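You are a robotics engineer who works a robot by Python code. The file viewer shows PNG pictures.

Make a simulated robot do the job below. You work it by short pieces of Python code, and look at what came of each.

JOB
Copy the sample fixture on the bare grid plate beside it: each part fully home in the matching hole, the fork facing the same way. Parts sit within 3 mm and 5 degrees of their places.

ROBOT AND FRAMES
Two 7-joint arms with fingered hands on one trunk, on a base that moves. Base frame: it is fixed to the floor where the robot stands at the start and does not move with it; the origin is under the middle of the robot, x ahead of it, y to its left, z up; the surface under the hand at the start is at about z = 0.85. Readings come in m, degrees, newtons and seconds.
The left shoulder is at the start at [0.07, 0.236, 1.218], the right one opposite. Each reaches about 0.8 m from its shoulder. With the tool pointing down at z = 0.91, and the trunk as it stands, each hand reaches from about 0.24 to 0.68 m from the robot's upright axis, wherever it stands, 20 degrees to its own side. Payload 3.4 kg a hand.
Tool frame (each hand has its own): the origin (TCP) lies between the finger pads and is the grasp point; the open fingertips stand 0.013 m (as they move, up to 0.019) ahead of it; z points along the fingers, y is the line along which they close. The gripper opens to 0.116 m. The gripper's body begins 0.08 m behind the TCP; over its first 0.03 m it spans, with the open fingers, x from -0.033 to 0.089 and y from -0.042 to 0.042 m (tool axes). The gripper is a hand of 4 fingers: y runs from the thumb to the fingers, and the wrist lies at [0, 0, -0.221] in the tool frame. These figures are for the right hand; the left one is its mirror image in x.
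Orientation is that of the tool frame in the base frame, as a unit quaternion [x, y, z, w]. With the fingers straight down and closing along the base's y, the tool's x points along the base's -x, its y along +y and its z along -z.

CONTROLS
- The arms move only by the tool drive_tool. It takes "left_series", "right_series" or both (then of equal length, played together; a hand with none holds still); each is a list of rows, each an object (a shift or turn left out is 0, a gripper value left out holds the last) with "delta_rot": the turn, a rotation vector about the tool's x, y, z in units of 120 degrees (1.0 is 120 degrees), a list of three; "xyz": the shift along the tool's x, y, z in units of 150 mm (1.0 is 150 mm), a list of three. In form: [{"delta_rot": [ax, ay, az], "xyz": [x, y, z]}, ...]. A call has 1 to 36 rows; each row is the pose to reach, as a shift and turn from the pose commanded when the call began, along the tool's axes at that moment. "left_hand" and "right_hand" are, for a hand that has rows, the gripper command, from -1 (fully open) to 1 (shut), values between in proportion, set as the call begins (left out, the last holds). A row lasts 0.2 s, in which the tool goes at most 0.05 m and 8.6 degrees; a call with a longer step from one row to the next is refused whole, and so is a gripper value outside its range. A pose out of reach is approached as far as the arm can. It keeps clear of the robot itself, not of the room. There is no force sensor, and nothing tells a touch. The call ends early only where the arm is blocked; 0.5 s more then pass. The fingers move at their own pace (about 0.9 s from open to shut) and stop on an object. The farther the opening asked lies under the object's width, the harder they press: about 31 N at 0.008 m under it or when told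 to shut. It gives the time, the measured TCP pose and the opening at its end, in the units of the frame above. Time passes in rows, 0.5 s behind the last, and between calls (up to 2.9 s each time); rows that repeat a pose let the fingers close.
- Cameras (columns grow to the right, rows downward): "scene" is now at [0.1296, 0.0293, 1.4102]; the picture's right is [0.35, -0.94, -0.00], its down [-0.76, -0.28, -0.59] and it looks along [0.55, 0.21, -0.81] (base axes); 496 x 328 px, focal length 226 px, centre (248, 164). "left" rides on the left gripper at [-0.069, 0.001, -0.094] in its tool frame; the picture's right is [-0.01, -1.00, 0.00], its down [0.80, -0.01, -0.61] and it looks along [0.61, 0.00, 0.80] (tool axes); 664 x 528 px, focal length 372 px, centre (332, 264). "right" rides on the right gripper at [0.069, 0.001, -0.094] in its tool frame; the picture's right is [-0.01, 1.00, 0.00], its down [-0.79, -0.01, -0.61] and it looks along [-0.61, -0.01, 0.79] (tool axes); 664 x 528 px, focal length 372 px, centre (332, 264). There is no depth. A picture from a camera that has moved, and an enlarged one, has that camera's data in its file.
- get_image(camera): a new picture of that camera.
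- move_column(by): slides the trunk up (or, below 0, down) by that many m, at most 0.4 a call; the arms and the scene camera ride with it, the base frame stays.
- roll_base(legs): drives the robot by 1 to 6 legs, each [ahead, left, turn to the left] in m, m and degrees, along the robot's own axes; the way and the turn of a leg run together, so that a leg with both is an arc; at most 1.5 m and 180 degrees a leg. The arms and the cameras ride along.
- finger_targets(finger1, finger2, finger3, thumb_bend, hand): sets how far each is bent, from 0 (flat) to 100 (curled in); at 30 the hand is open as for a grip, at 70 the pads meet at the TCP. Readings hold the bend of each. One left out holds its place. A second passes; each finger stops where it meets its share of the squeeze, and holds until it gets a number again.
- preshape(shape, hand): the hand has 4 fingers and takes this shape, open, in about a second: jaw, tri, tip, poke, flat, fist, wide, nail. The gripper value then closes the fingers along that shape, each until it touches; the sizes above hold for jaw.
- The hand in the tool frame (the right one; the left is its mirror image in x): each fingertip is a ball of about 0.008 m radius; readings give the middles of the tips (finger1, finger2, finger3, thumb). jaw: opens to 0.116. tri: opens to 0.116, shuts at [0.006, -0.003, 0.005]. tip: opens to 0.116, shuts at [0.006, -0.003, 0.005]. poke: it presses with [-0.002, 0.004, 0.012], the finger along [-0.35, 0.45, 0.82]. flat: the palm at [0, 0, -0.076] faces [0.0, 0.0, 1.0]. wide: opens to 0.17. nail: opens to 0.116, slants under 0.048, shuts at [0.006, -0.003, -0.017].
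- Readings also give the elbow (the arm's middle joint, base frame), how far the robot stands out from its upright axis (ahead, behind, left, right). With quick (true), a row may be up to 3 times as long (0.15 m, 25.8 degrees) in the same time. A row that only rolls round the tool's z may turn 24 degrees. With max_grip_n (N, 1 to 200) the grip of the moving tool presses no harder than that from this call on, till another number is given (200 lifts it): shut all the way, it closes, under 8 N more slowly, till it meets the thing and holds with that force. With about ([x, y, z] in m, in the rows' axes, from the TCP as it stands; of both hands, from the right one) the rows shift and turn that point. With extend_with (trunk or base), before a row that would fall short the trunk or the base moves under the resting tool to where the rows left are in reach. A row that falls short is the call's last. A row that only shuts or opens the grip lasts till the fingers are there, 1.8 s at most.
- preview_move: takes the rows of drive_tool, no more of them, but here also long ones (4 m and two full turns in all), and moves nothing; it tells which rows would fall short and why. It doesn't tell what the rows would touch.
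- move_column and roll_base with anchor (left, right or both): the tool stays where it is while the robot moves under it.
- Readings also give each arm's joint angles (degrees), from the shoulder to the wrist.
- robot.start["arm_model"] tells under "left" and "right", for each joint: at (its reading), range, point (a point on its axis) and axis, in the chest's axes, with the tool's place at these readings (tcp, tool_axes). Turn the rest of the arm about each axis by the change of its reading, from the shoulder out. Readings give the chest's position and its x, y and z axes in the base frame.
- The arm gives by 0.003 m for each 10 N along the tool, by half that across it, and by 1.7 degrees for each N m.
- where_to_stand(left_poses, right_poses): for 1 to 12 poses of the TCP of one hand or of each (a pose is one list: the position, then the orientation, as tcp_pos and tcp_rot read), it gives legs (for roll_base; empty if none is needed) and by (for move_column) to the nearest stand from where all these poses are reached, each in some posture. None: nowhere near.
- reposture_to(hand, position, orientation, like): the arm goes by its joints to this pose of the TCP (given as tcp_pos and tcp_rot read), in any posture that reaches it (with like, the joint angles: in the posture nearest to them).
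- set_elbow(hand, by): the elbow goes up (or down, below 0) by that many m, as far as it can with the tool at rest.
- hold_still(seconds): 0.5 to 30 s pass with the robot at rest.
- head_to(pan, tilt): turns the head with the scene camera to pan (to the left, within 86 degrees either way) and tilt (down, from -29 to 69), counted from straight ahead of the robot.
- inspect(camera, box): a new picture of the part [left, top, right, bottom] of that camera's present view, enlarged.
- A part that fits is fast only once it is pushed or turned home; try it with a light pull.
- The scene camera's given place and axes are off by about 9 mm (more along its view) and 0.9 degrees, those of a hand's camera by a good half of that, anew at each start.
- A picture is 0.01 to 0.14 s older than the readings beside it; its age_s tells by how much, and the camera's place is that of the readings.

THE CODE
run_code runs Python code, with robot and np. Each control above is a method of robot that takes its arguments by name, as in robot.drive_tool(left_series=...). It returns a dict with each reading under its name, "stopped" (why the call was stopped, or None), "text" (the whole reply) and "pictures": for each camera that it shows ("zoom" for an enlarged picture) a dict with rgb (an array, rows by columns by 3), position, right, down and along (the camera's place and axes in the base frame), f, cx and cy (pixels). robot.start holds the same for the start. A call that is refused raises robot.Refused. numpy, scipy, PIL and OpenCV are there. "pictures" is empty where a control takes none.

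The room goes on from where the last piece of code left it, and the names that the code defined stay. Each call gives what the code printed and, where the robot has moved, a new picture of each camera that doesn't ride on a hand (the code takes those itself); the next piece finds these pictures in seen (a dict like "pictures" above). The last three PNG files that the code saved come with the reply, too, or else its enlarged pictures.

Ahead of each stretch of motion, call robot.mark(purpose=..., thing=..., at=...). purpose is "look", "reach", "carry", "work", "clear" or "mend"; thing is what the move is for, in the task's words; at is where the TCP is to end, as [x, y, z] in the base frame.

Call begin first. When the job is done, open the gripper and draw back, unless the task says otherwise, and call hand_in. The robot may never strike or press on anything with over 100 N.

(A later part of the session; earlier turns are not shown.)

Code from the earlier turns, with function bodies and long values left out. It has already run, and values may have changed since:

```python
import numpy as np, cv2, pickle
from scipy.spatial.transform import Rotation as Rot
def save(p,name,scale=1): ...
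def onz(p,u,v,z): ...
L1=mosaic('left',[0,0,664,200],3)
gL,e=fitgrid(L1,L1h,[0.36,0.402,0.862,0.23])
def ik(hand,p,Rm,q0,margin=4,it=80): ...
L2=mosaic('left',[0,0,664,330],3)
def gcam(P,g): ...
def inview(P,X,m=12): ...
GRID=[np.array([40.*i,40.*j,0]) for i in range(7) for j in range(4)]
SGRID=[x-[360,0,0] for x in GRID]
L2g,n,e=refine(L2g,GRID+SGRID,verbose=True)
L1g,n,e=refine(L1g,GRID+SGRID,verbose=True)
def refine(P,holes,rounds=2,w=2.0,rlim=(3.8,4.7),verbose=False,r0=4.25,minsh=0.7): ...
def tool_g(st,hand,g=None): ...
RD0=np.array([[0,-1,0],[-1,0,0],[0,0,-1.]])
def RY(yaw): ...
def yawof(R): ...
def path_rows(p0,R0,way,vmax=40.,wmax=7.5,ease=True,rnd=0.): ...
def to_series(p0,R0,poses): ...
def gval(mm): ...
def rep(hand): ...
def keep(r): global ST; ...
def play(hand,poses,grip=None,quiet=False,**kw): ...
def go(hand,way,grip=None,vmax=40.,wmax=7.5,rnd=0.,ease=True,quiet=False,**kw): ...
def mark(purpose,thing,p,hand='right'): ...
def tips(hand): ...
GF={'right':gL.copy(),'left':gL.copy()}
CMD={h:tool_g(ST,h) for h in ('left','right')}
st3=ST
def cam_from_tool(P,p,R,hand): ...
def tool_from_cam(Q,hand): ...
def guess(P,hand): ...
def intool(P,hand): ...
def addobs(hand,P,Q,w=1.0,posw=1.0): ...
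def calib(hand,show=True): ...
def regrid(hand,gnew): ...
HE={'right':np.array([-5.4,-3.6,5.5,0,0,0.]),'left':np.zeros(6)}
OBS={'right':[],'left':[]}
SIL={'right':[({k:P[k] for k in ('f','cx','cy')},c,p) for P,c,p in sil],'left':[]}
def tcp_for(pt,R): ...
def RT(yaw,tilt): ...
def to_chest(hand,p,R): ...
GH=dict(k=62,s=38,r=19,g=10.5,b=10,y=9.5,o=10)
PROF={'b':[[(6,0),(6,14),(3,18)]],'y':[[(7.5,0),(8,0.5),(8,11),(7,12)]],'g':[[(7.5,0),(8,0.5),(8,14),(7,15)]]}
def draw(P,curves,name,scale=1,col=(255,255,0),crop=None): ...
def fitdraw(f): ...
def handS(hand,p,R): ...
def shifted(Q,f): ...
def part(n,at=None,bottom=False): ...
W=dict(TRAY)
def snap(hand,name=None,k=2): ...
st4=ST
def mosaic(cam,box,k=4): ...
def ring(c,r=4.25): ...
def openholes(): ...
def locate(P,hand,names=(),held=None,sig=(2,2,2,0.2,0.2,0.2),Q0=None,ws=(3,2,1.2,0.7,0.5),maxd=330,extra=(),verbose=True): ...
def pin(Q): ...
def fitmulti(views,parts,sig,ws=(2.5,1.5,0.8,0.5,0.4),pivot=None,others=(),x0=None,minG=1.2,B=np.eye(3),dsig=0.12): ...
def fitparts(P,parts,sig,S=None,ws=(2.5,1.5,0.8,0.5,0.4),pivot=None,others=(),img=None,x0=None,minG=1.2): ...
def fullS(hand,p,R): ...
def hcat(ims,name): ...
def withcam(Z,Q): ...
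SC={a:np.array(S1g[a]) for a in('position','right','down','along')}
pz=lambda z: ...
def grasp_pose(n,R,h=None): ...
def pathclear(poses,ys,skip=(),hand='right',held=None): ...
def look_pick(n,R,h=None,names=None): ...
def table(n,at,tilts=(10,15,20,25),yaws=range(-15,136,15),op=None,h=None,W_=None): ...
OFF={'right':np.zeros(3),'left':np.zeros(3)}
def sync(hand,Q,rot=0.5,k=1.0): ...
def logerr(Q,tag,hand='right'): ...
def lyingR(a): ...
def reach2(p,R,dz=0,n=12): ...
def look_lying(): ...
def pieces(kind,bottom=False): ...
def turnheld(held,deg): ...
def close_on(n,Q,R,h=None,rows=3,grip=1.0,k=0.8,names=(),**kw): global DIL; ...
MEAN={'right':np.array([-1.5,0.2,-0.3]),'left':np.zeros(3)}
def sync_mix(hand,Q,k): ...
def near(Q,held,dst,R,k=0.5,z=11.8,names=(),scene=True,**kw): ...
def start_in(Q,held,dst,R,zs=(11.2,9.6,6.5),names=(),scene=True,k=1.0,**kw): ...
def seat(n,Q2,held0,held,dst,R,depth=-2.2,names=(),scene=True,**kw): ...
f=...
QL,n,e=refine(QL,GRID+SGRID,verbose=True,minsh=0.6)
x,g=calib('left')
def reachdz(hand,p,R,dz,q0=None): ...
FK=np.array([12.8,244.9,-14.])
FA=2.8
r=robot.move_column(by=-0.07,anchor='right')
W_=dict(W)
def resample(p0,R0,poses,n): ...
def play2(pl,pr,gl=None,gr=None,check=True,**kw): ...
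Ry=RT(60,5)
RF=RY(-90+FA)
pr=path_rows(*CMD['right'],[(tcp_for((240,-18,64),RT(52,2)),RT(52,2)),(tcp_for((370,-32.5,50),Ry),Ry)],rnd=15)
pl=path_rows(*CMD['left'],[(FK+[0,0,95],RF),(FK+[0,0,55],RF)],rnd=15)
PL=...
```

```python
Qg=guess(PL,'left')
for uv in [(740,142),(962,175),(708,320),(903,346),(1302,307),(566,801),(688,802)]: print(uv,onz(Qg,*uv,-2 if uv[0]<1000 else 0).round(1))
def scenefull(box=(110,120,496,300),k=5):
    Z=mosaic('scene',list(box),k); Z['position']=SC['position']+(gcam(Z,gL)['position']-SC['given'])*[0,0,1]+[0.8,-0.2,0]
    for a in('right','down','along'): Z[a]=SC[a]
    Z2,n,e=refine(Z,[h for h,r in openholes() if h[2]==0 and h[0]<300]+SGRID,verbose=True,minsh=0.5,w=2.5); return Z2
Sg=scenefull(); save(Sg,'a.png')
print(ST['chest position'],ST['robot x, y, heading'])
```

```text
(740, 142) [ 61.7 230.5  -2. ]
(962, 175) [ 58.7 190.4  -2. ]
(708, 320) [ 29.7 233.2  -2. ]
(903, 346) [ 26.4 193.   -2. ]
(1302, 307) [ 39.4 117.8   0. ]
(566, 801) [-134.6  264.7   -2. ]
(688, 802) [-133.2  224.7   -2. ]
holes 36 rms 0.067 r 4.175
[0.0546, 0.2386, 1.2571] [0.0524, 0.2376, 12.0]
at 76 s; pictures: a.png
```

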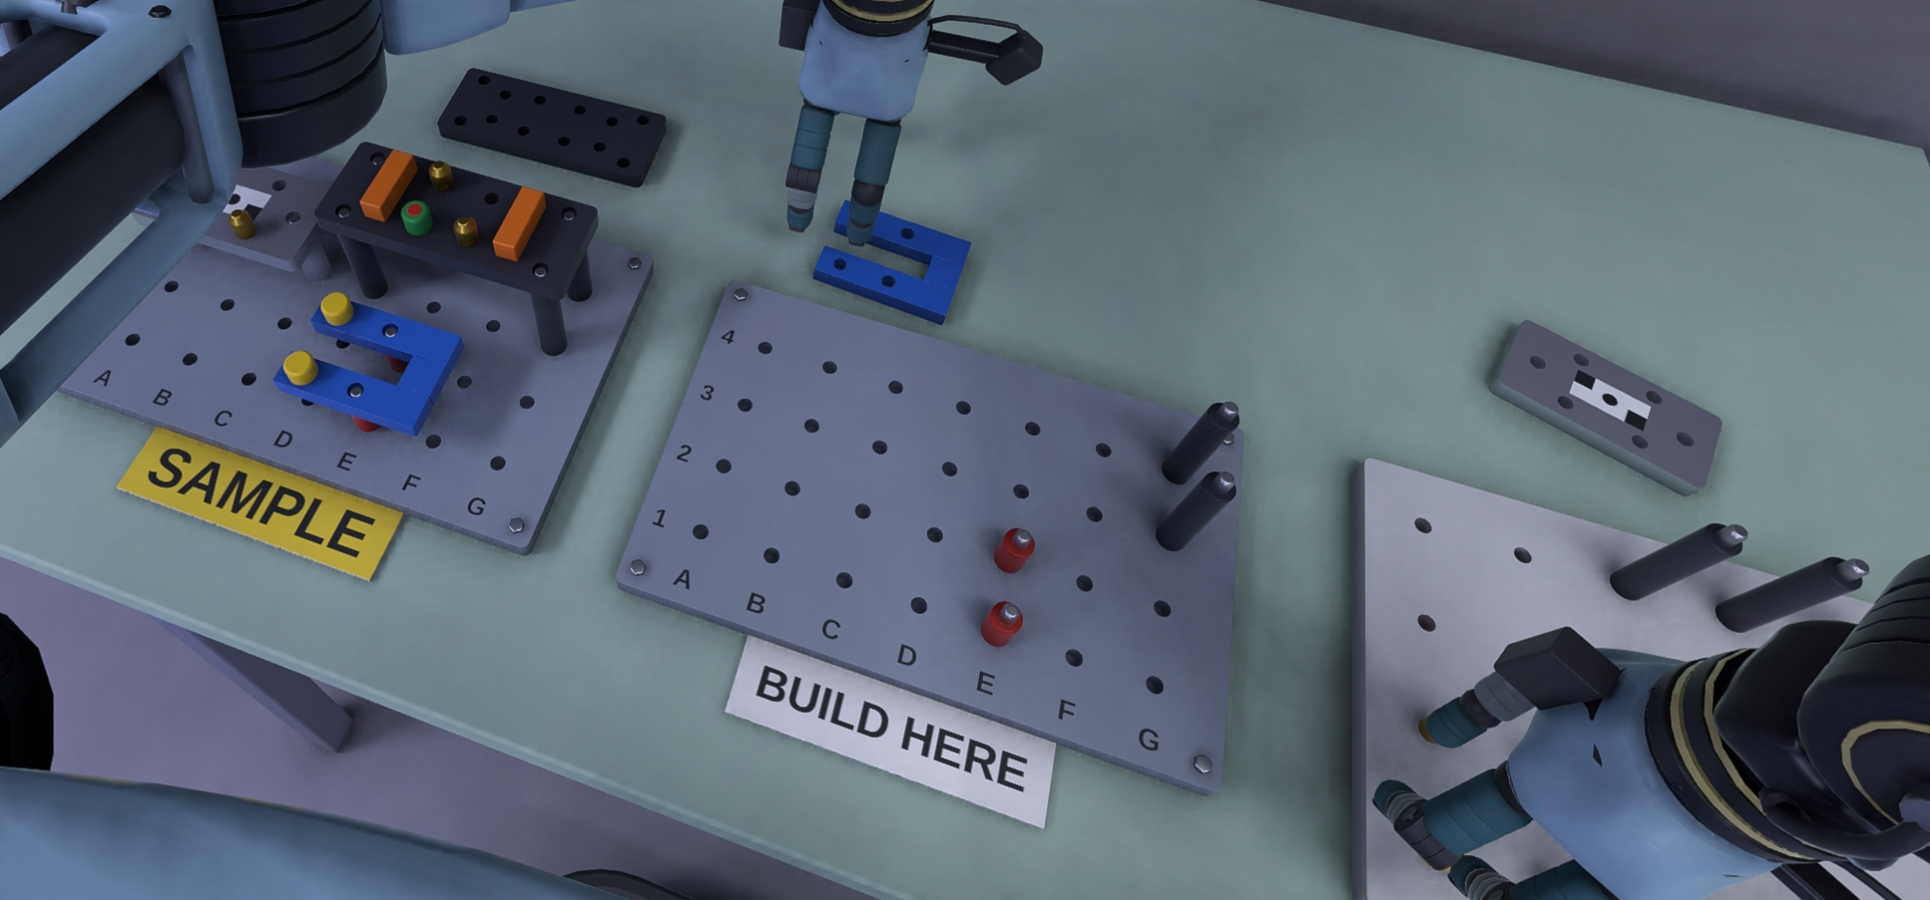

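```python
PH={'fork':[((0,-20),4.45),((0,20),4.45),((-32,-20),4.25),((-32,20),4.25)],
    'gray':[((-40,0),4.4),((40,0),4.4)]+[((a,b),4.25) for a in(-20,20) for b in(-18,18)],
    'black':[((60*i,20*j),4.4) for i in(-1,1) for j in(-1,1)]+[((a*i,b*j),4.25) for a,b in((40,12),(15,15)) for i in(-1,1) for j in(-1,1)]}
def Rz(a): return Rot.from_euler('z',a,degrees=True).as_matrix()
def plateparts(n,b,R,views=None):
    return [([[(r,0)]],np.array(b,float)+R@[x,y,12],R) for (x,y),r in PH[n]]
def fitplate(n,views,b,R,sig,ws=(3,2,1.2,0.7,0.5)):
    g=fitmulti(views,plateparts(n,b,R),sig,ws=ws,pivot=np.array(b,float)+R@[0,0,6],dsig=0.08)
    return g['R']@np.array(b,float)+g['t'],g['R']@R,g
FK=np.array([61.5,212,-14.]); FA=-4.5
b,R,g=fitplate('fork',[(Sg,fullS('left',*CMD['left']))],FK,Rz(FA),(3,3,0,0,0,3),ws=(4,3,2,1.2,0.8)); print(b,yawof(R@RD0),g['share'])
FK=b; FA=yawof(R@RD0)[2]
for n,c,a in[('black',(-192.2,244.5,-14),1.2),('gray',(477.3,251,-14),-19.2)]:
    b,R,g=fitplate(n,[(Sg,None)],c,Rz(a),(3,3,0,0,0,3),ws=(3,2,1.2,0.8)); print(n,b,yawof(R@RD0),g['share'])
    if n=='black': BK,BA=b,yawof(R@RD0)[2]
    else: GK,GA=b,yawof(R@RD0)[2]
QL,f=locate(PL,'left',[],extra=plateparts('fork',FK,Rz(FA))+plateparts('black',BK,Rz(BA)),sig=(3,3,3,.3,.3,.3),ws=(4,3,2,1.2,0.7,0.5)); logerr(QL,'left over fork','left'); addobs('left',PL,QL)
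K={k:PL[k] for k in('f','cx','cy')}
SIL['left']+=[(K,(-19,48.4,5),[(355,345),(325,349),(385,357),(402,380),(407,402),(402,422)]),(K,(-19,-48.4,5),[(978,350),(948,360),(930,380),(923,402),(927,422),(1008,356)]),(K,(19,48.4,5),[(410,539),(432,549),(444,570),(444,592)]),(K,(19,-48.4,5),[(915,543),(893,553),(881,575),(881,595)])]
x,g=calib('left'); HE['left']=x; regrid('left',g); OFF['left']=np.zeros(3); logerr(QL,'left over fork','left')
RF=RY(-180+FA); FC=FK+Rz(FA)@[-3,0,0]
print(reachdz('left',FC+[0,0,13.5],RF,0),reachdz('left',(157,20,38),RY(-180),0),reachdz('left',(157,20,70),RY(-180),0))
```

```text
[ 60.5219 212.1488 -14.    ] [ 0.      0.     -4.4383] 0.8173076923076923
black [-192.2841  244.7716  -14.    ] [0.     0.     1.2158] 0.8762135922330098
gray [477.4394 251.2199 -14.    ] [  0.       0.     -19.2171] 0.9611650485436893
locate: holes 0 x [-0.35 -1.31  1.39 -0.04 -0.09  0.04] sd [0.05 0.09 0.13 0.09 0.03 0.02] med 0.06 share 0.89
  err left over fork [ 0.72 -2.38  1.03] cum [ 0.72 -2.38  1.03] rot [-0.11 -0.12 -0.08]
HE [-1.5  -0.05 -3.98  0.04 -0.84 -0.06] grid [355.66 393.   862.91  12.76   8.04] sd [0.26 0.31 0.45 0.08 0.08 0.14 0.63 0.62 0.69 0.15 0.17]
[[ 0.   -0.   -0.   -0.07  0.02  0.  ]
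 [ 0.37  0.85 -0.71 -0.03  0.05 -0.05]
 [-0.03  0.14 -0.44 -0.06 -0.02  0.06]
 [-0.19 -0.65  0.87 -0.05 -0.07  0.06]]
  err left over fork [ 0.45 -2.87  1.64] cum [ 0.45 -2.87  1.64] rot [-0.11 -0.15 -0.1 ]
([73, 6, -96, 53, 81, -74, -45], 0.0) ([76, 5, -100, 94, 75, -80, 3], 0.0) ([78, 6, -98, 97, 77, -83, 4], 0.0)
at 76 s; pictures: none, as the robot has not moved
```

```python
sync('left',QL,k=0.7); MEAN['left']=OFF['left'].copy()
mark('reach','fork',FC+[0,0,13.3],'left')
r=go('left',[(FC+[0,0,36],RF)],grip=gval(102),wmax=8.2)
def look_plate(hand,n,b,R,names=(),extra=(),sig=(2,2,2,.25,.25,.25),name='a.png',maxd=300):
    P=mosaic(hand,[0,0,664,400],2); Q,f=locate(P,hand,names,extra=plateparts(n,b,R)+list(extra),sig=sig,ws=(4,3,2,1.2,0.7,0.5),maxd=maxd); logerr(Q,'over '+n,hand)
    draw(Q,fitdraw(f),name); return Q
QL=look_plate('left','fork',FK,Rz(FA)); print(tips('left'))
```

```text
left t 79.1 pos [ 58.55 212.35  23.29] rot [ -0.14   0.37 175.73] err [ 1.02 -0.03  1.29] w 101.6 q [ 75   8 -94  58  80 -77 -42] stop None
locate: holes 0 x [-0.73 -0.9   0.93 -0.    0.03 -0.03] sd [0.1  0.12 0.25 0.19 0.2  0.09] med 0.03 share 1.0
  err over fork [ 2.04 -0.36  0.92] cum [ 2.35 -2.37  2.06] rot [-0.28 -0.11  0.17]
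[[-18.4  59.1   4.6]
 [ 19.1  58.2   4.9]
 [ 19.4 -59.7   4.9]
 [-19.3 -59.4   5.7]]
at 79 s; pictures: scene, a.png
```

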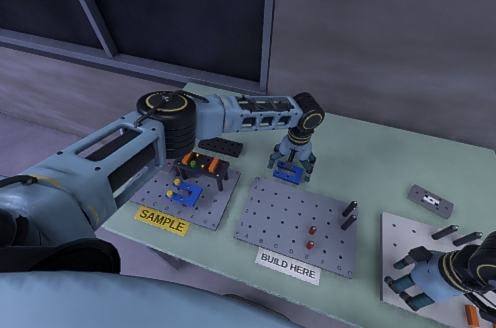

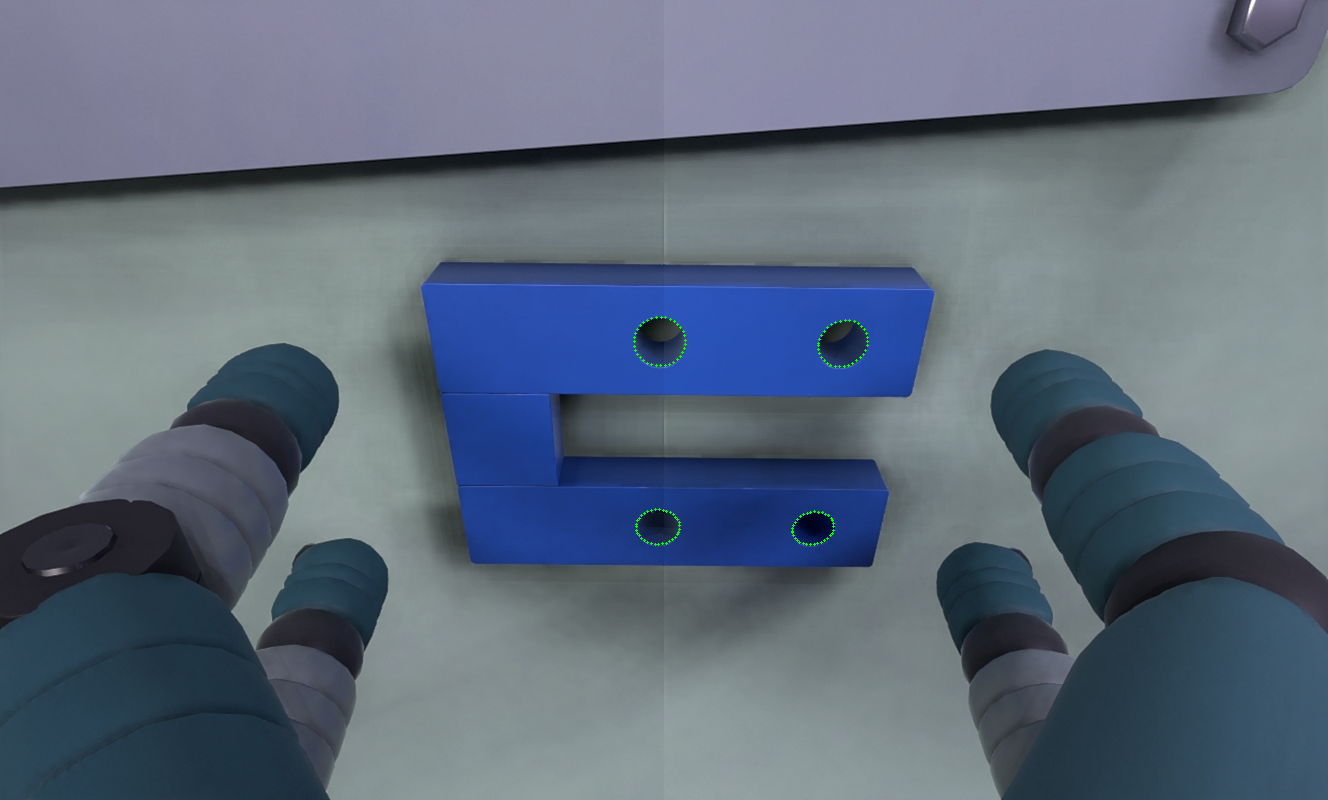

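```python
sync('left',QL,k=0.8)
play('left',[(FC+[0,0,z],RF) for z in(27,18,13.3)])
QL=look_plate('left','fork',FK,Rz(FA)); print(tool_from_cam(QL,'left')[0]-FC)
```

```text
left t 80.1 pos [ 53.72 212.31  -0.81] rot [ -0.14   0.37 175.73] err [-3.81 -0.07 -0.11] w 101.6 q [ 72   7 -95  54  79 -74 -44] stop None
locate: holes 0 x [-1.36 -0.65 -0.91 -0.01 -0.01 -0.  ] sd [0.05 0.14 0.21 0.18 0.19 0.1 ] med 0.04 share 0.99
  err over fork [-1.25  0.19 -0.23] cum [ 0.69 -2.11  1.65] rot [-0.27 -0.11  0.19]
[-1.2546  0.1856 13.0676]
at 80 s; pictures: scene, a.png
```

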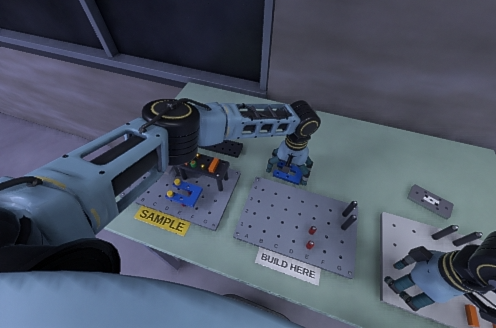

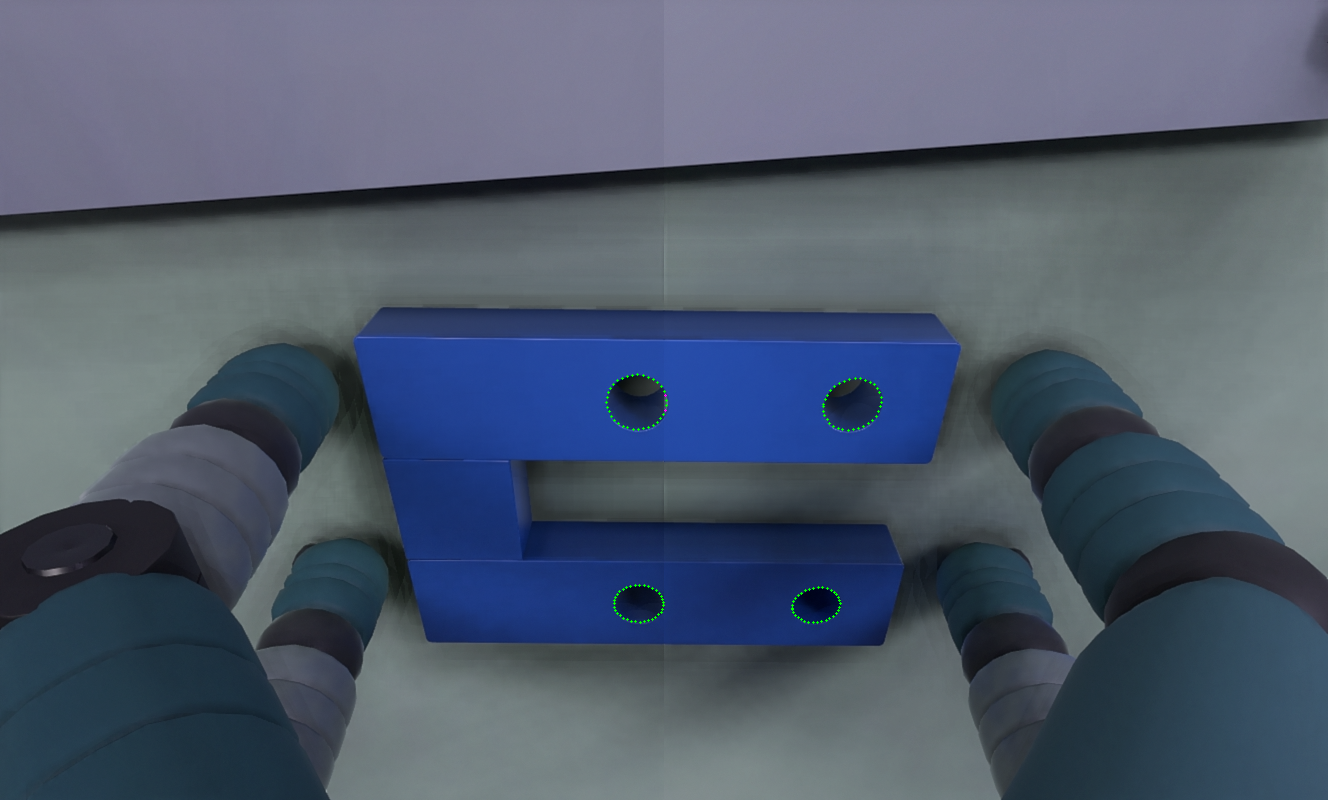

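```python
sync('left',QL,k=0.8)
play('left',[(FC+[0,0,13.1],RF)]*4,grip=1.0,max_grip_n=20); print(tips('left'))
def inhand_plate(hand,n,HP,sig=(1,1,1,1.5,1.5,1.5),box=(130,100,540,340),ws=(3,2,1.2,0.7,0.5,0.4)):
    Z=intool(mosaic(hand,list(box),3),hand)
    b,R,g=fitplate(n,[(Z,handS(hand,np.zeros(3),np.eye(3)))],HP[0],HP[1],sig,ws=ws); print('in hand',b.round(2),'x',g['x'].round(2),'sd',g['sd'].round(2),'dil',g['dil'].round(2),'share',round(g['share'],2))
    return (b,R),draw(Z,fitdraw(g),None,0.6)
p,R=tool_from_cam(QL,'left'); HP=(R.T@(FK-p),R.T@Rz(FA)); HP,im=inhand_plate('left','fork',HP)
def plate_pose(at,yaw,HP):
    R=Rz(yaw)@HP[1].T; return np.array(at,float)-R@HP[0],R
p0,R0=CMD['left']; dstF=np.array([160,20,25.])
poses=[(p0+[0,0,z],R0) for z in(6,18)]; poses+=path_rows(*poses[-1],[(p0+[0,0,62],R0),plate_pose(dstF+[0,0,28],0,HP),plate_pose(dstF+[0,0,16],0,HP)],rnd=14)
print(len(poses),robot.preview_move(left_series=to_series(p0,R0,poses))['text'][:40],tips('left')[:,1])
if abs(ST['left_width']-0.086)<0.006:
    mark('carry','fork',plate_pose(dstF,0,HP)[0],'left'); play('left',poses); print(tips('left'))
    save(snap('left'),'a.png')
```

```text
left t 81.5 pos [ 55.55 210.87   0.19] rot [  0.33  -0.21 175.73] err [-1.98 -1.51  1.09] w 79.4 q [ 72   7 -95  55  79 -74 -43] stop None
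[[-19.3  48.8   5. ]
 [ 18.5  49.1   5.5]
 [ 19.1 -46.9   5. ]
 [-18.8 -47.3   4. ]]
in hand [ 0.04  4.04 12.96] x [ 0.15 -0.22 -0.11 -0.23 -0.62 -0.24] sd [0.18 0.06 0.25 0.28 0.24 0.12] dil [0.06] share 1.0
10 every row is in reach
left fingertips at [ 48.8  49.1 -46.9 -47.3]
at 82 s; pictures: scene, 630_zoom.png, 631_zoom.png, 632_zoom.png
```

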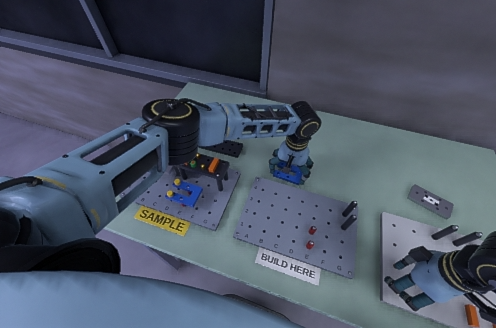

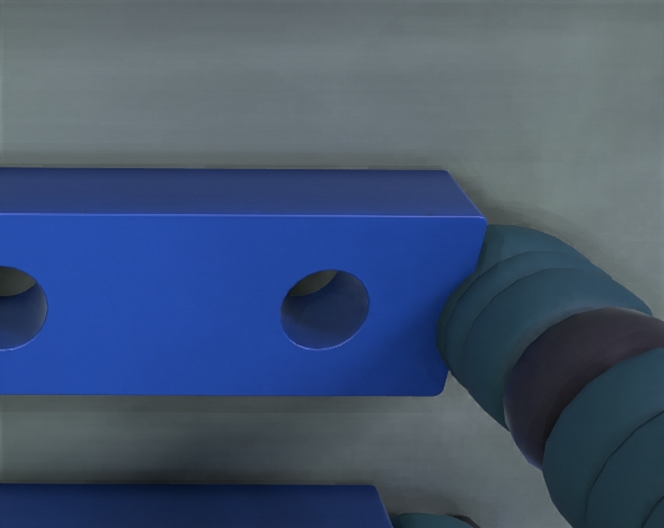

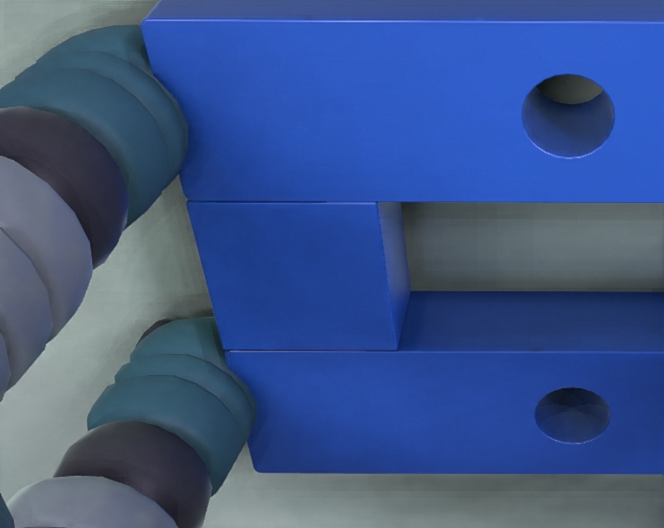

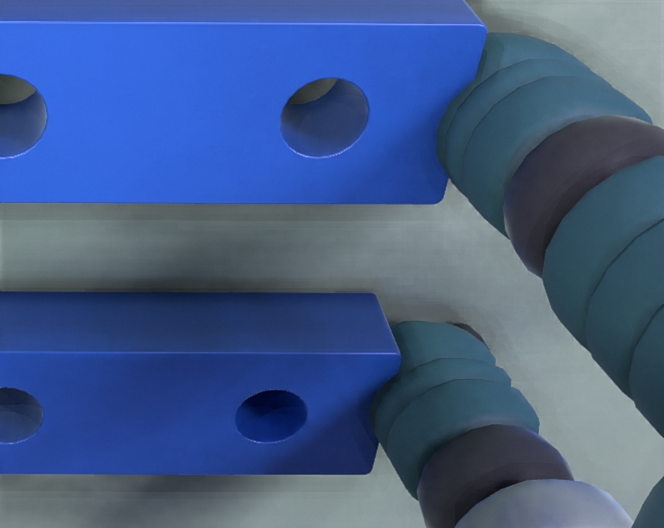

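```python
mark('carry','fork',plate_pose(dstF,0,HP)[0],'left'); play('left',poses); print(tips('left'))
def locate_with_plate(hand,n,HP,names=(),sig=(2,2,2,.2,.2,.2)):
    "camera pose from grid holes that the held plate does not hide"
    P=mosaic(hand,[0,0,664,400],2); Qg=guess(P,hand); p,R=tool_from_cam(Qg,hand); b=p+R@HP[0]
    W[n]=tuple(b); Wn=W[n]; oh=openholes
    def oh2():
        W.pop(n); hs=oh(); W[n]=Wn; return hs
    globals()['openholes']=oh2
    try: Q,f=locate(P,hand,names,sig=sig,maxd=400)
    finally: globals()['openholes']=oh; W.pop(n)
    return Q,f
def measure_plate(hand,n,HP,dst,names=(),sig=(1,1,1,1.5,1.5,1.5),name='a.png',box=(130,100,540,340),tag=''):
    HP,im=inhand_plate(hand,n,HP,sig,box); Q,f=locate_with_plate(hand,n,HP,names); p,R=tool_from_cam(Q,hand)
    b=p+R@HP[0]; Rp_=R@HP[1]; print('plate off',(b-dst).round(2),'rot',np.degrees(Rot.from_matrix(Rp_).as_rotvec()).round(2)); logerr(Q,tag,hand)
    print('  post holes (bottom) off',[((b+Rp_@[x,y,0])-(dst+[x,y,0])).round(2).tolist() for (x,y),r in PH[n] if r>4.3])
    hcat([draw(Q,fitdraw(f) if f else [],None,0.8),im],name); return Q,HP
QL,HP=measure_plate('left','fork',HP,dstF)
```

```text
left t 84.0 pos [153.71  19.06  53.19] rot [  0.59  -1.15 179.75] err [-2.28 -0.83 -0.78] w 78.9 q [ 76   6 -99  97  74 -82   4] stop None
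[[-19.3  48.8   5. ]
 [ 18.5  49.1   5.5]
 [ 19.1 -46.9   5. ]
 [-18.8 -47.3   4. ]]
in hand [ 0.09  4.2  12.97] x [ 0.05  0.16  0.01  0.   -0.07  0.  ] sd [0.17 0.06 0.25 0.29 0.24 0.12] dil [0.06] share 1.0
locate: holes 6 x [-1.63 -0.77 -1.21  0.08 -0.02 -0.04] sd [0.14 0.06 0.06 0.04 0.08 0.04] med 0.04 share 1.0
plate off [-1.08 -0.49 14.79] rot [ 0.22  0.24 -0.04]
  err  [-1.18 -0.6  -1.18] cum [-0.24 -2.75  0.51] rot [ 0.29  0.24 -0.04]
  post holes (bottom) off [[-1.09, -0.49, 14.72], [-1.07, -0.49, 14.87]]
at 84 s; pictures: scene, a.png
```

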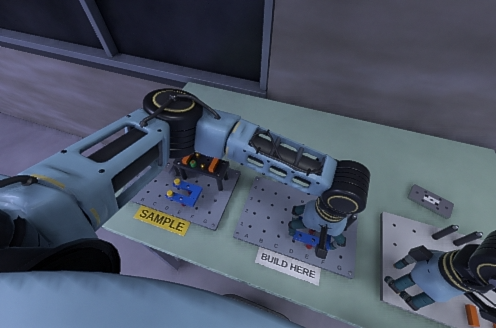

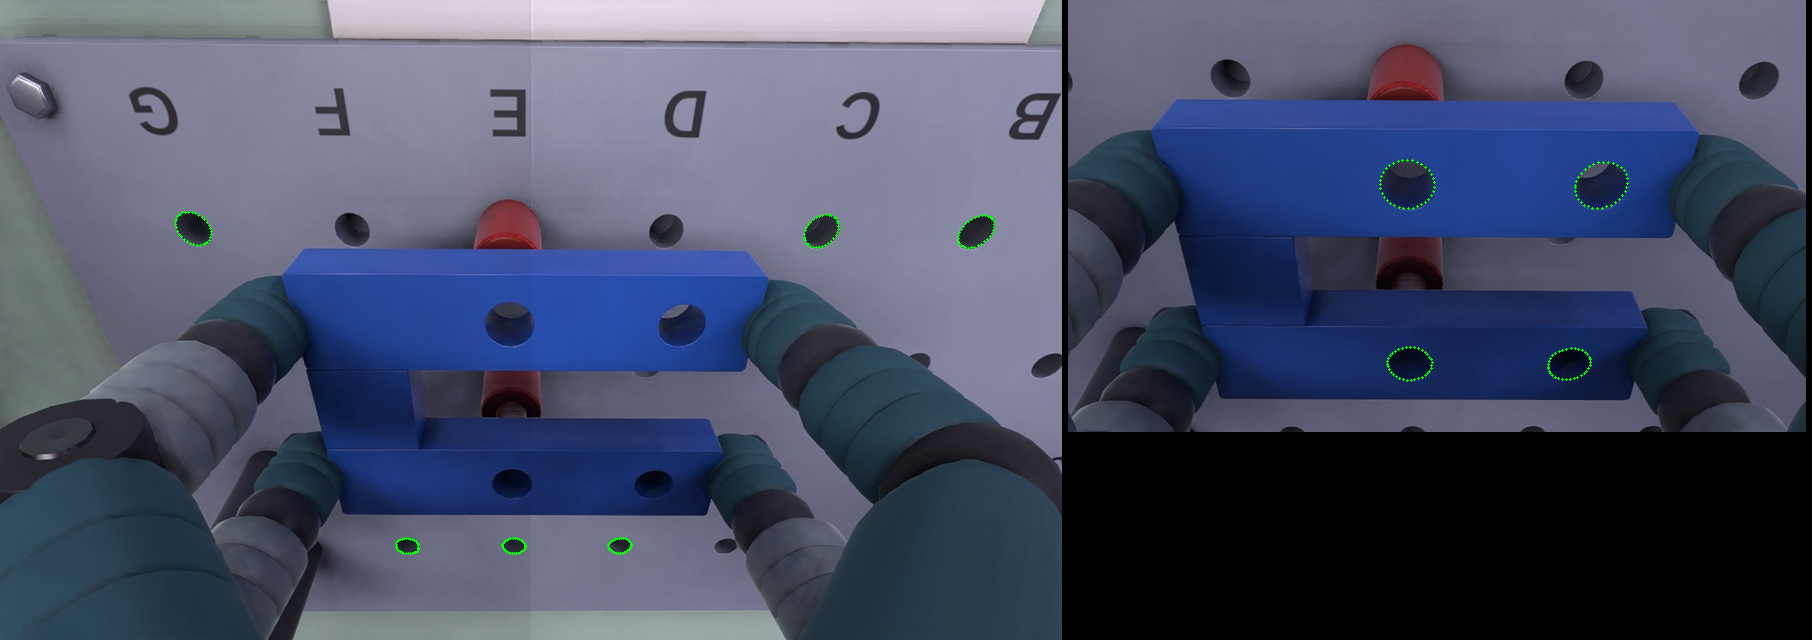

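```python
tF=dstF+[-0.2,-0.17,0]
sync('left',QL,k=0.7)
play('left',[plate_pose(tF+[0,0,z],0,HP) for z in(13,11.6)],quiet=True)
QL,HP=measure_plate('left','fork',HP,tF,sig=(.3,.3,.3,.5,.5,.5))
p,R=tool_from_cam(QL,'left'); off=p+R@HP[0]-tF
if np.hypot(*off[:2])<1.3:
    sync('left',QL,k=0.9)
    play('left',[plate_pose(tF+[0,0,z],0,HP) for z in(11,9.5,6)],quiet=True)
    QL2,HP2=measure_plate('left','fork',HP,tF,sig=(.5,.5,.5,2,2,1),name='b.png')
```

```text
in hand [ 0.1   4.2  12.97] x [ 0.01 -0.    0.    0.01 -0.   -0.01] sd [0.13 0.05 0.18 0.24 0.2  0.11] dil [0.06] share 1.0
locate: holes 6 x [-0.58 -0.67  0.87 -0.01 -0.06  0.03] sd [0.14 0.06 0.06 0.04 0.08 0.04] med 0.04 share 1.0
plate off [ 0.06 -0.51 11.1 ] rot [-0.21 -0.14 -0.08]
  err  [ 0.03 -0.47 -0.51] cum [ 0.14 -3.04  0.36] rot [-0.21 -0.15 -0.09]
  post holes (bottom) off [[0.03, -0.51, 11.17], [0.09, -0.51, 11.02]]
in hand [ 0.11  4.19 12.99] x [ 0.02 -0.01  0.01 -0.02  0.02  0.  ] sd [0.15 0.05 0.22 0.28 0.23 0.12] dil [0.05] share 1.0
locate: holes 6 x [-0.98 -1.61  0.38  0.11 -0.11  0.09] sd [0.13 0.06 0.06 0.04 0.08 0.04] med 0.04 share 1.0
plate off [ 0.97 -0.43  6.71] rot [-0.19 -0.13 -0.06]
  err  [ 0.95 -0.39  0.71] cum [ 1.09 -3.38  1.12] rot [-0.22 -0.11 -0.06]
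  post holes (bottom) off [[0.95, -0.42, 6.78], [0.99, -0.43, 6.64]]
at 86 s; pictures: scene, a.png, b.png
```

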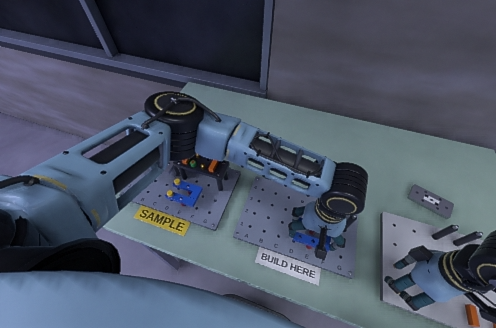

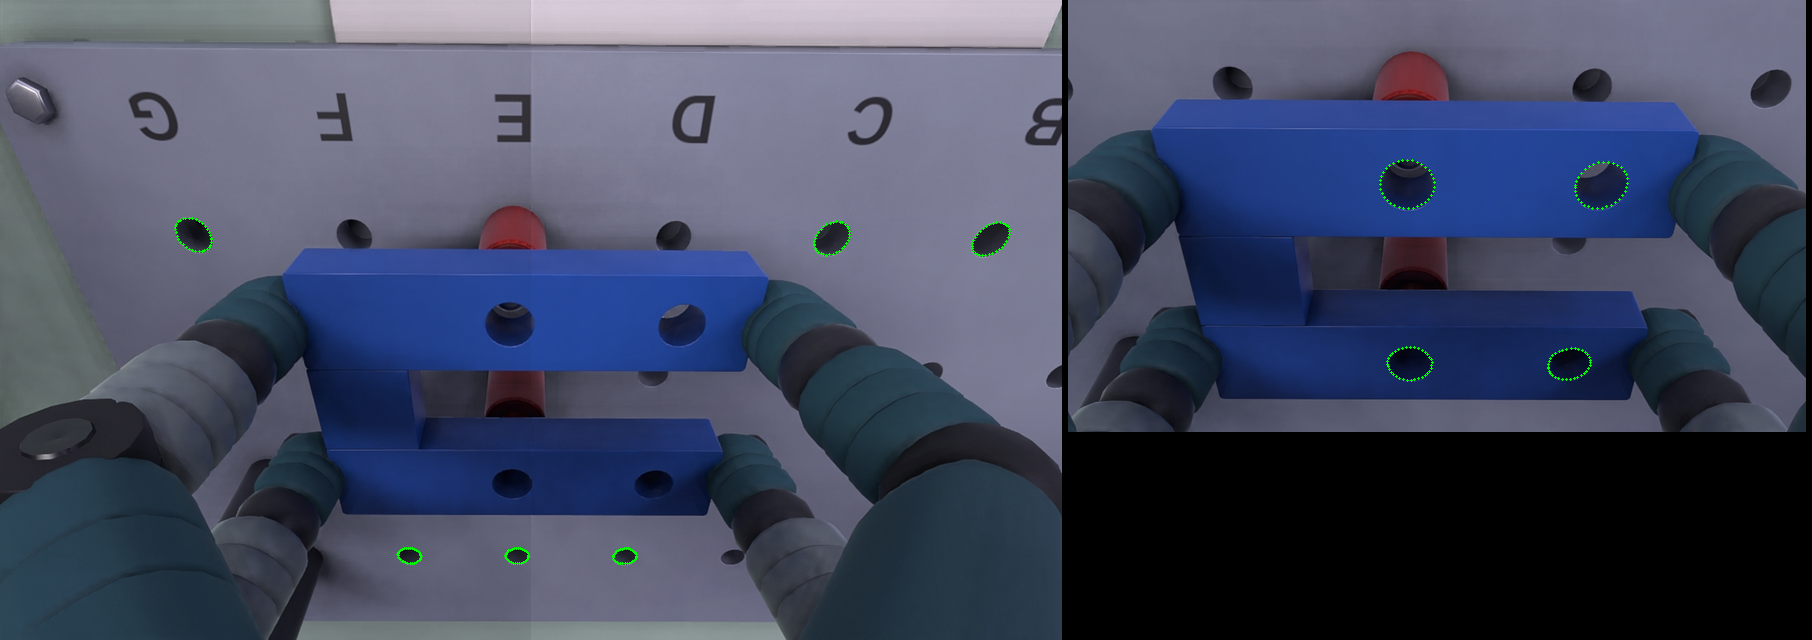

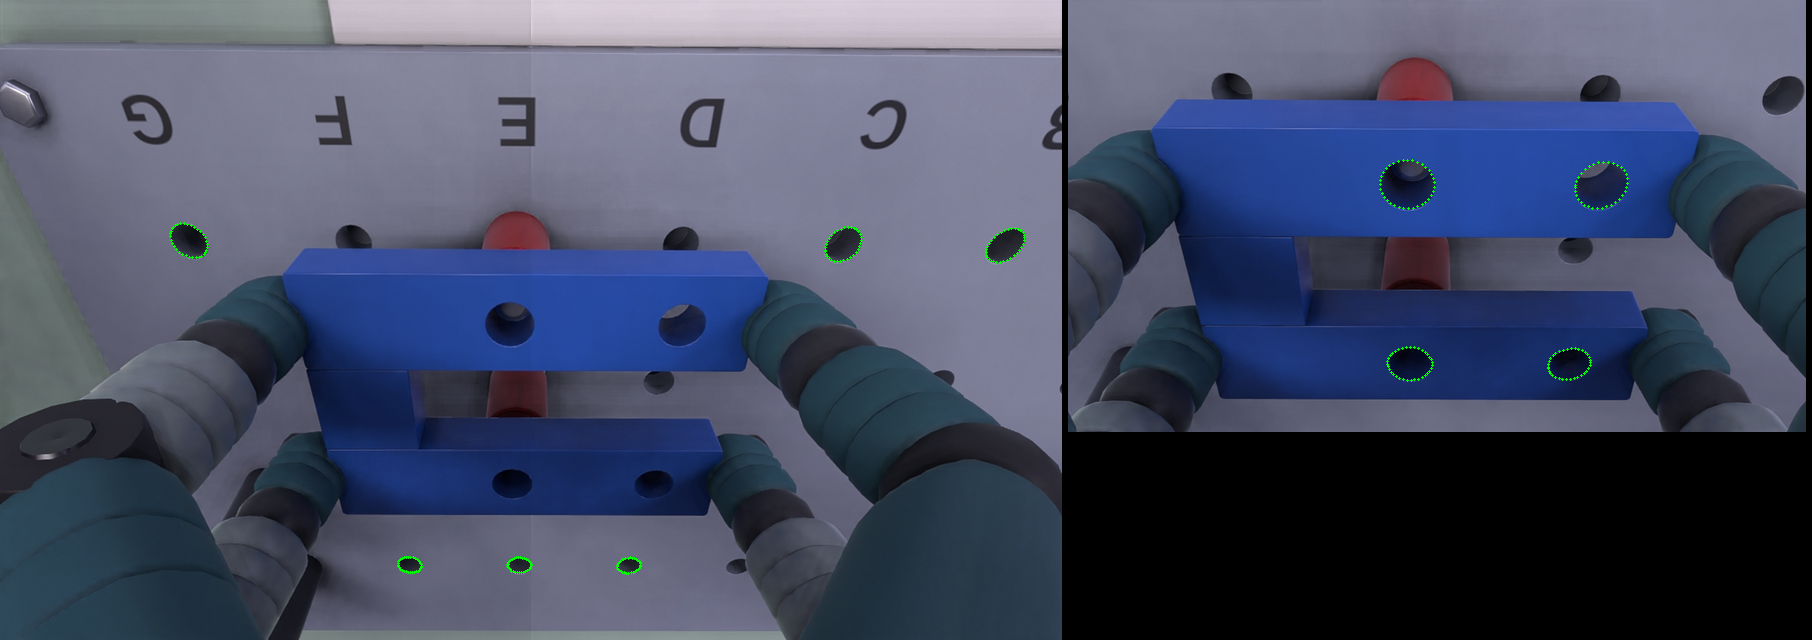

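```python
mark('work','fork',plate_pose(tF,0,HP)[0],'left')
play('left',[plate_pose(tF+[-0.6,0.3,z],0,HP) for z in(3,-0.5,-3.5)],quiet=True)
QL2,HP2=measure_plate('left','fork',HP,dstF,sig=(.5,.5,.5,2,2,1),name='b.png')
```

```text
in hand [ 0.17  4.11 12.8 ] x [ 0.07 -0.09 -0.18  0.01  0.01 -0.03] sd [0.15 0.05 0.22 0.28 0.22 0.12] dil [0.06] share 0.97
locate: holes 6 x [-0.87 -0.44  0.07  0.09 -0.08 -0.01] sd [0.12 0.05 0.06 0.04 0.08 0.04] med 0.04 share 1.0
plate off [-0.2   0.12  0.05] rot [-0.15 -0.15 -0.03]
  err  [ 0.65 -0.05  3.36] cum [ 0.79 -3.04  3.77] rot [-0.16 -0.15 -0.06]
  post holes (bottom) off [[-0.21, 0.12, 0.1], [-0.19, 0.12, -0.0]]
at 87 s; pictures: scene, b.png
```

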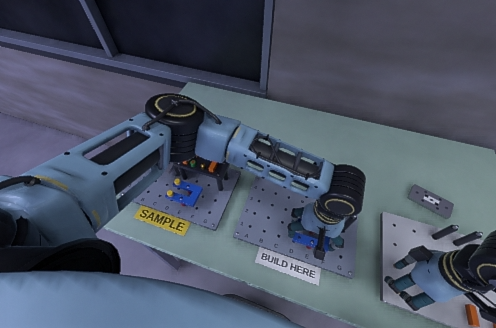

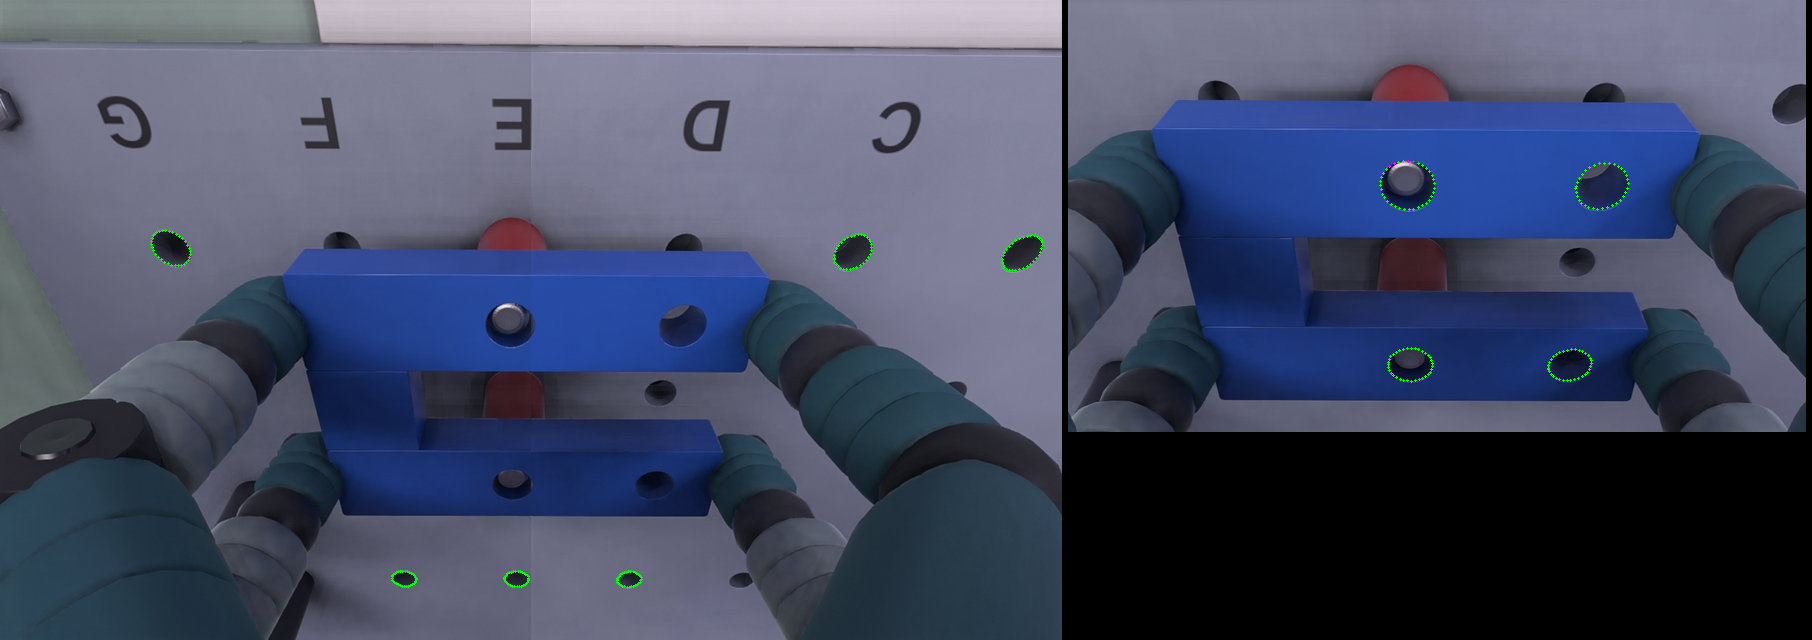

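```python
p0,R0=CMD['left']; mark('clear','fork',p0+[0,0,45],'left')
play('left',[(p0+[0,0,3],R0)]*2+[(p0+[0,0,z],R0) for z in(18,48)],grip=gval(100),quiet=True)
W['fork']=tuple(dstF)
RB=RY(-90+BA); pl=path_rows(*CMD['left'],[((60,130,125),RY(-150)),(BK+[0,0,135],RB)],rnd=30,wmax=8)
g=grasp_pose('y1',Ry); pr=path_rows(*CMD['right'],[g],vmax=12); print(pathclear(pr,[(22,22)]),len(pl),len(pr))
mark('reach','yellow cap',g[0])
play2(pl,pr,gl=gval(78))
Q=look_pick('y1',Ry,names=['y2']); logerr(Q,'pick y1')
Z=withcam(mosaic('right',[260,100,420,230],5),Q); save(Z,'b.png')
```

```text
(np.float64(6.0), 'y1', 5) 13 5
left t 92.0 pos [-191.63  245.84  123.89] rot [  0.39   0.08 -88.86] err [0.65 1.07 2.89] w 79.4 q [ 82  43 -86  71  84 -86  30] stop None
right t 92.0 pos [353.55 -25.67  16.69] rot [ 4.53  2.76 59.77] err [-0.43 -2.42  0.75] w 27.2 q [  33   81  -67  134 -120   67   85] stop None
locate: holes 0 x [0.92 0.98 1.02 0.01 0.01 0.  ] sd [0.06 0.08 0.18 0.19 0.18 0.12] med 0.05 share 0.97
pinch off [-0.38 -1.05  9.27] rot err [-0.18  0.13 -0.08]
  err pick y1 [-0.38 -1.05 -0.03] cum [-1.37 -0.84 -0.32] rot [-0.18  0.13 -0.08]
at 92 s; pictures: scene, a.png, b.png
```

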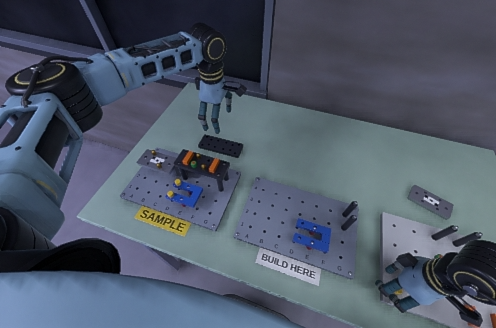

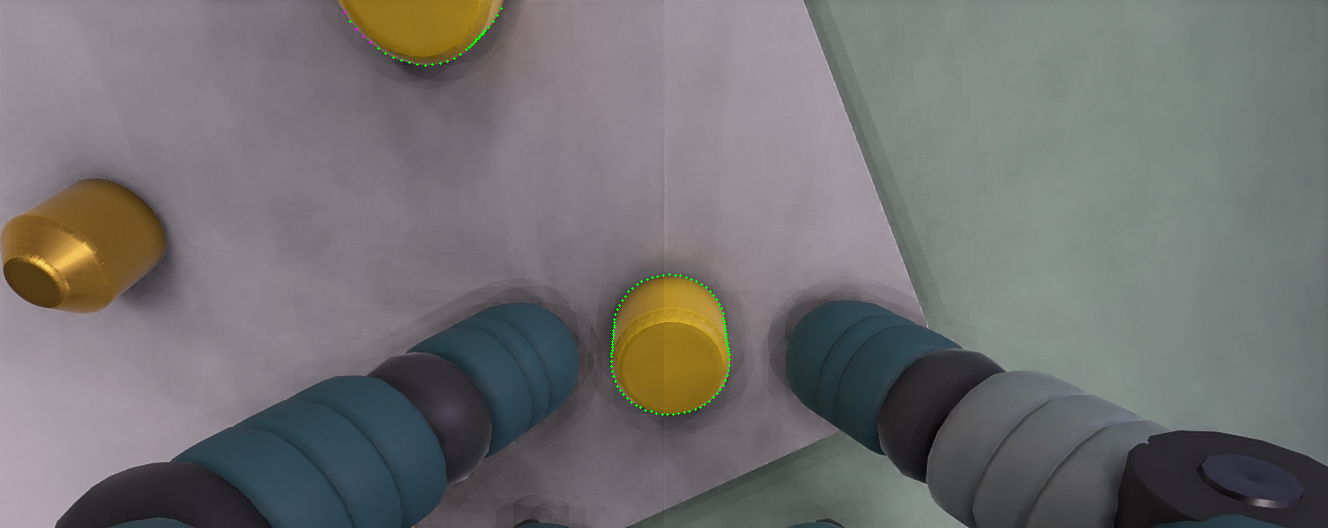

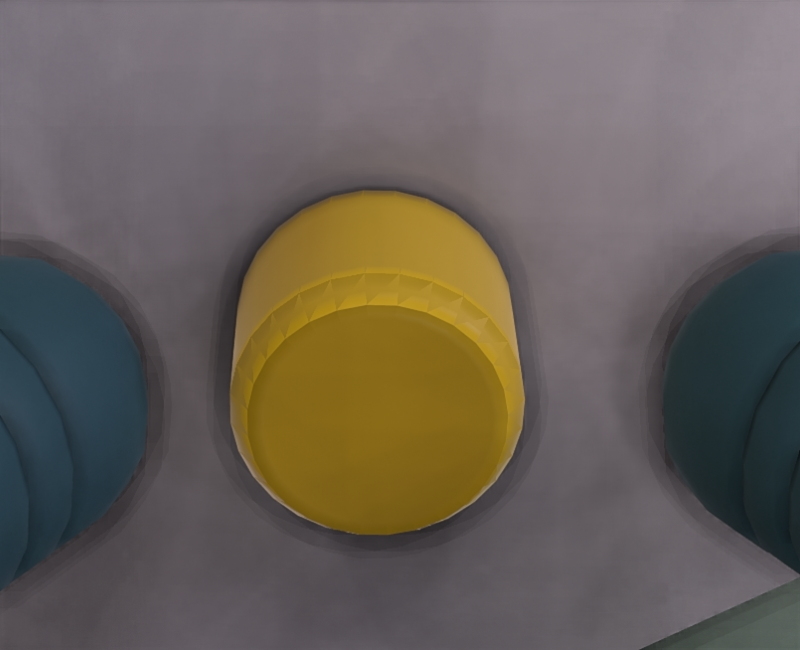

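```python
PROF['y']=[[(7.6,0),(7.92,0.35),(7.92,10.7),(7.6,11.6),(6.8,12)],[(6.85,12.0)]]
def learn_rings(Z,n,f,S):
    b=f['R']@np.array(W[n],float)+f['t']
    for i,pc in enumerate(PROF.get(n[0],[])):
        if len(pc)==1:
            g=fitmulti([(Z,S)],[([pc],b,f['R'])],(0,0,0.8,0,0,0),ws=(0.5,0.4,0.3),dsig=0.5,others=[([q for q in PROF[n[0]] if len(q)>1],b-[0,0,0.3],f['R'])],minG=0.5)
            print('ring',pc,'dz',g['x'][2].round(2),'dr',g['dil'].round(2),'share',round(g['share'],2))
            if g['share']>0.7: PROF[n[0]][i]=[(pc[0][0]+g['dil'][0]-f['dil'][0],pc[0][1]+g['x'][2])]
def close_on(n,Q,R,h=None,rows=3,grip=1.0,k=0.8,names=(),learn=False,**kw):
    global DIL,PICKZ
    sync('right',Q,k=k); g=grasp_pose(n,R,h)
    play('right',[g]*rows,grip=grip,quiet=True,**kw); print('tips',tips('right')[[0,3]].round(1).tolist())
    P=mosaic('right',[0,0,664,264],2); p,R_=CMD['right']; Qc=cam_from_tool(P,p,R_,'right')
    Q2,f=locate(P,'right',[n]+list(names),Q0=Qc,sig=(1,1,1,.2,.2,.2),maxd=220,ws=(2,1.2,0.7,0.5)); p,R_=tool_from_cam(Q2,'right')
    Z=withcam(mosaic('right',[240,70,430,250],3.5),Q2); S=handS('right',p,R_); PICKZ=Z
    if learn:
        f=fitmulti([(Z,S)],[([q for q in pieces(n[0]) if len(q)>1],np.array(W[n],float),np.eye(3))],(0.3,0.3,0.1,0.2,0.2,0),ws=(1.0,0.7,0.5,0.4),dsig=0.2); learn_rings(Z,n,f,S)
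    f=fitmulti([(Z,S)],[part(n)],(0.3,0.3,0.1,1,1,0),ws=(0.7,0.5,0.4),dsig=0.2,minG=0.6); DIL=float(f['dil'][0])
    print('gripped x',f['x'].round(2),'dil',round(DIL,3),'share',round(f['share'],2),'pinch off',(pin(Q2)-np.array(W[n])).round(2))
    hcat([draw(Z,fitdraw(f),None)],'c.png')
    return (pieces(n[0],True),R_.T@(f['R']@np.array(W[n])+f['t']+[0,0,0.8]-p),R_.T@f['R'])
GH['y']=8.5
HELD=close_on('y1',Q,Ry,names=['y2','b1'],learn=True)
```

```text
tips [[18.9, 15.8, 5.1], [19.4, -13.8, 5.4]]
locate: holes 0 x [-0.15 -0.51 -0.11  0.01 -0.05  0.24] sd [0.06 0.12 0.21 0.2  0.18 0.12] med 0.12 share 0.72
ring [(6.85, 12.0)] dz 0.22 dr [0.11] share 1.0
gripped x [ 0.09 -0.11 -0.01  0.07 -0.06  0.  ] dil -0.105 share 0.91 pinch off [0.11 0.44 8.6 ]
at 93 s; pictures: scene, c.png
```

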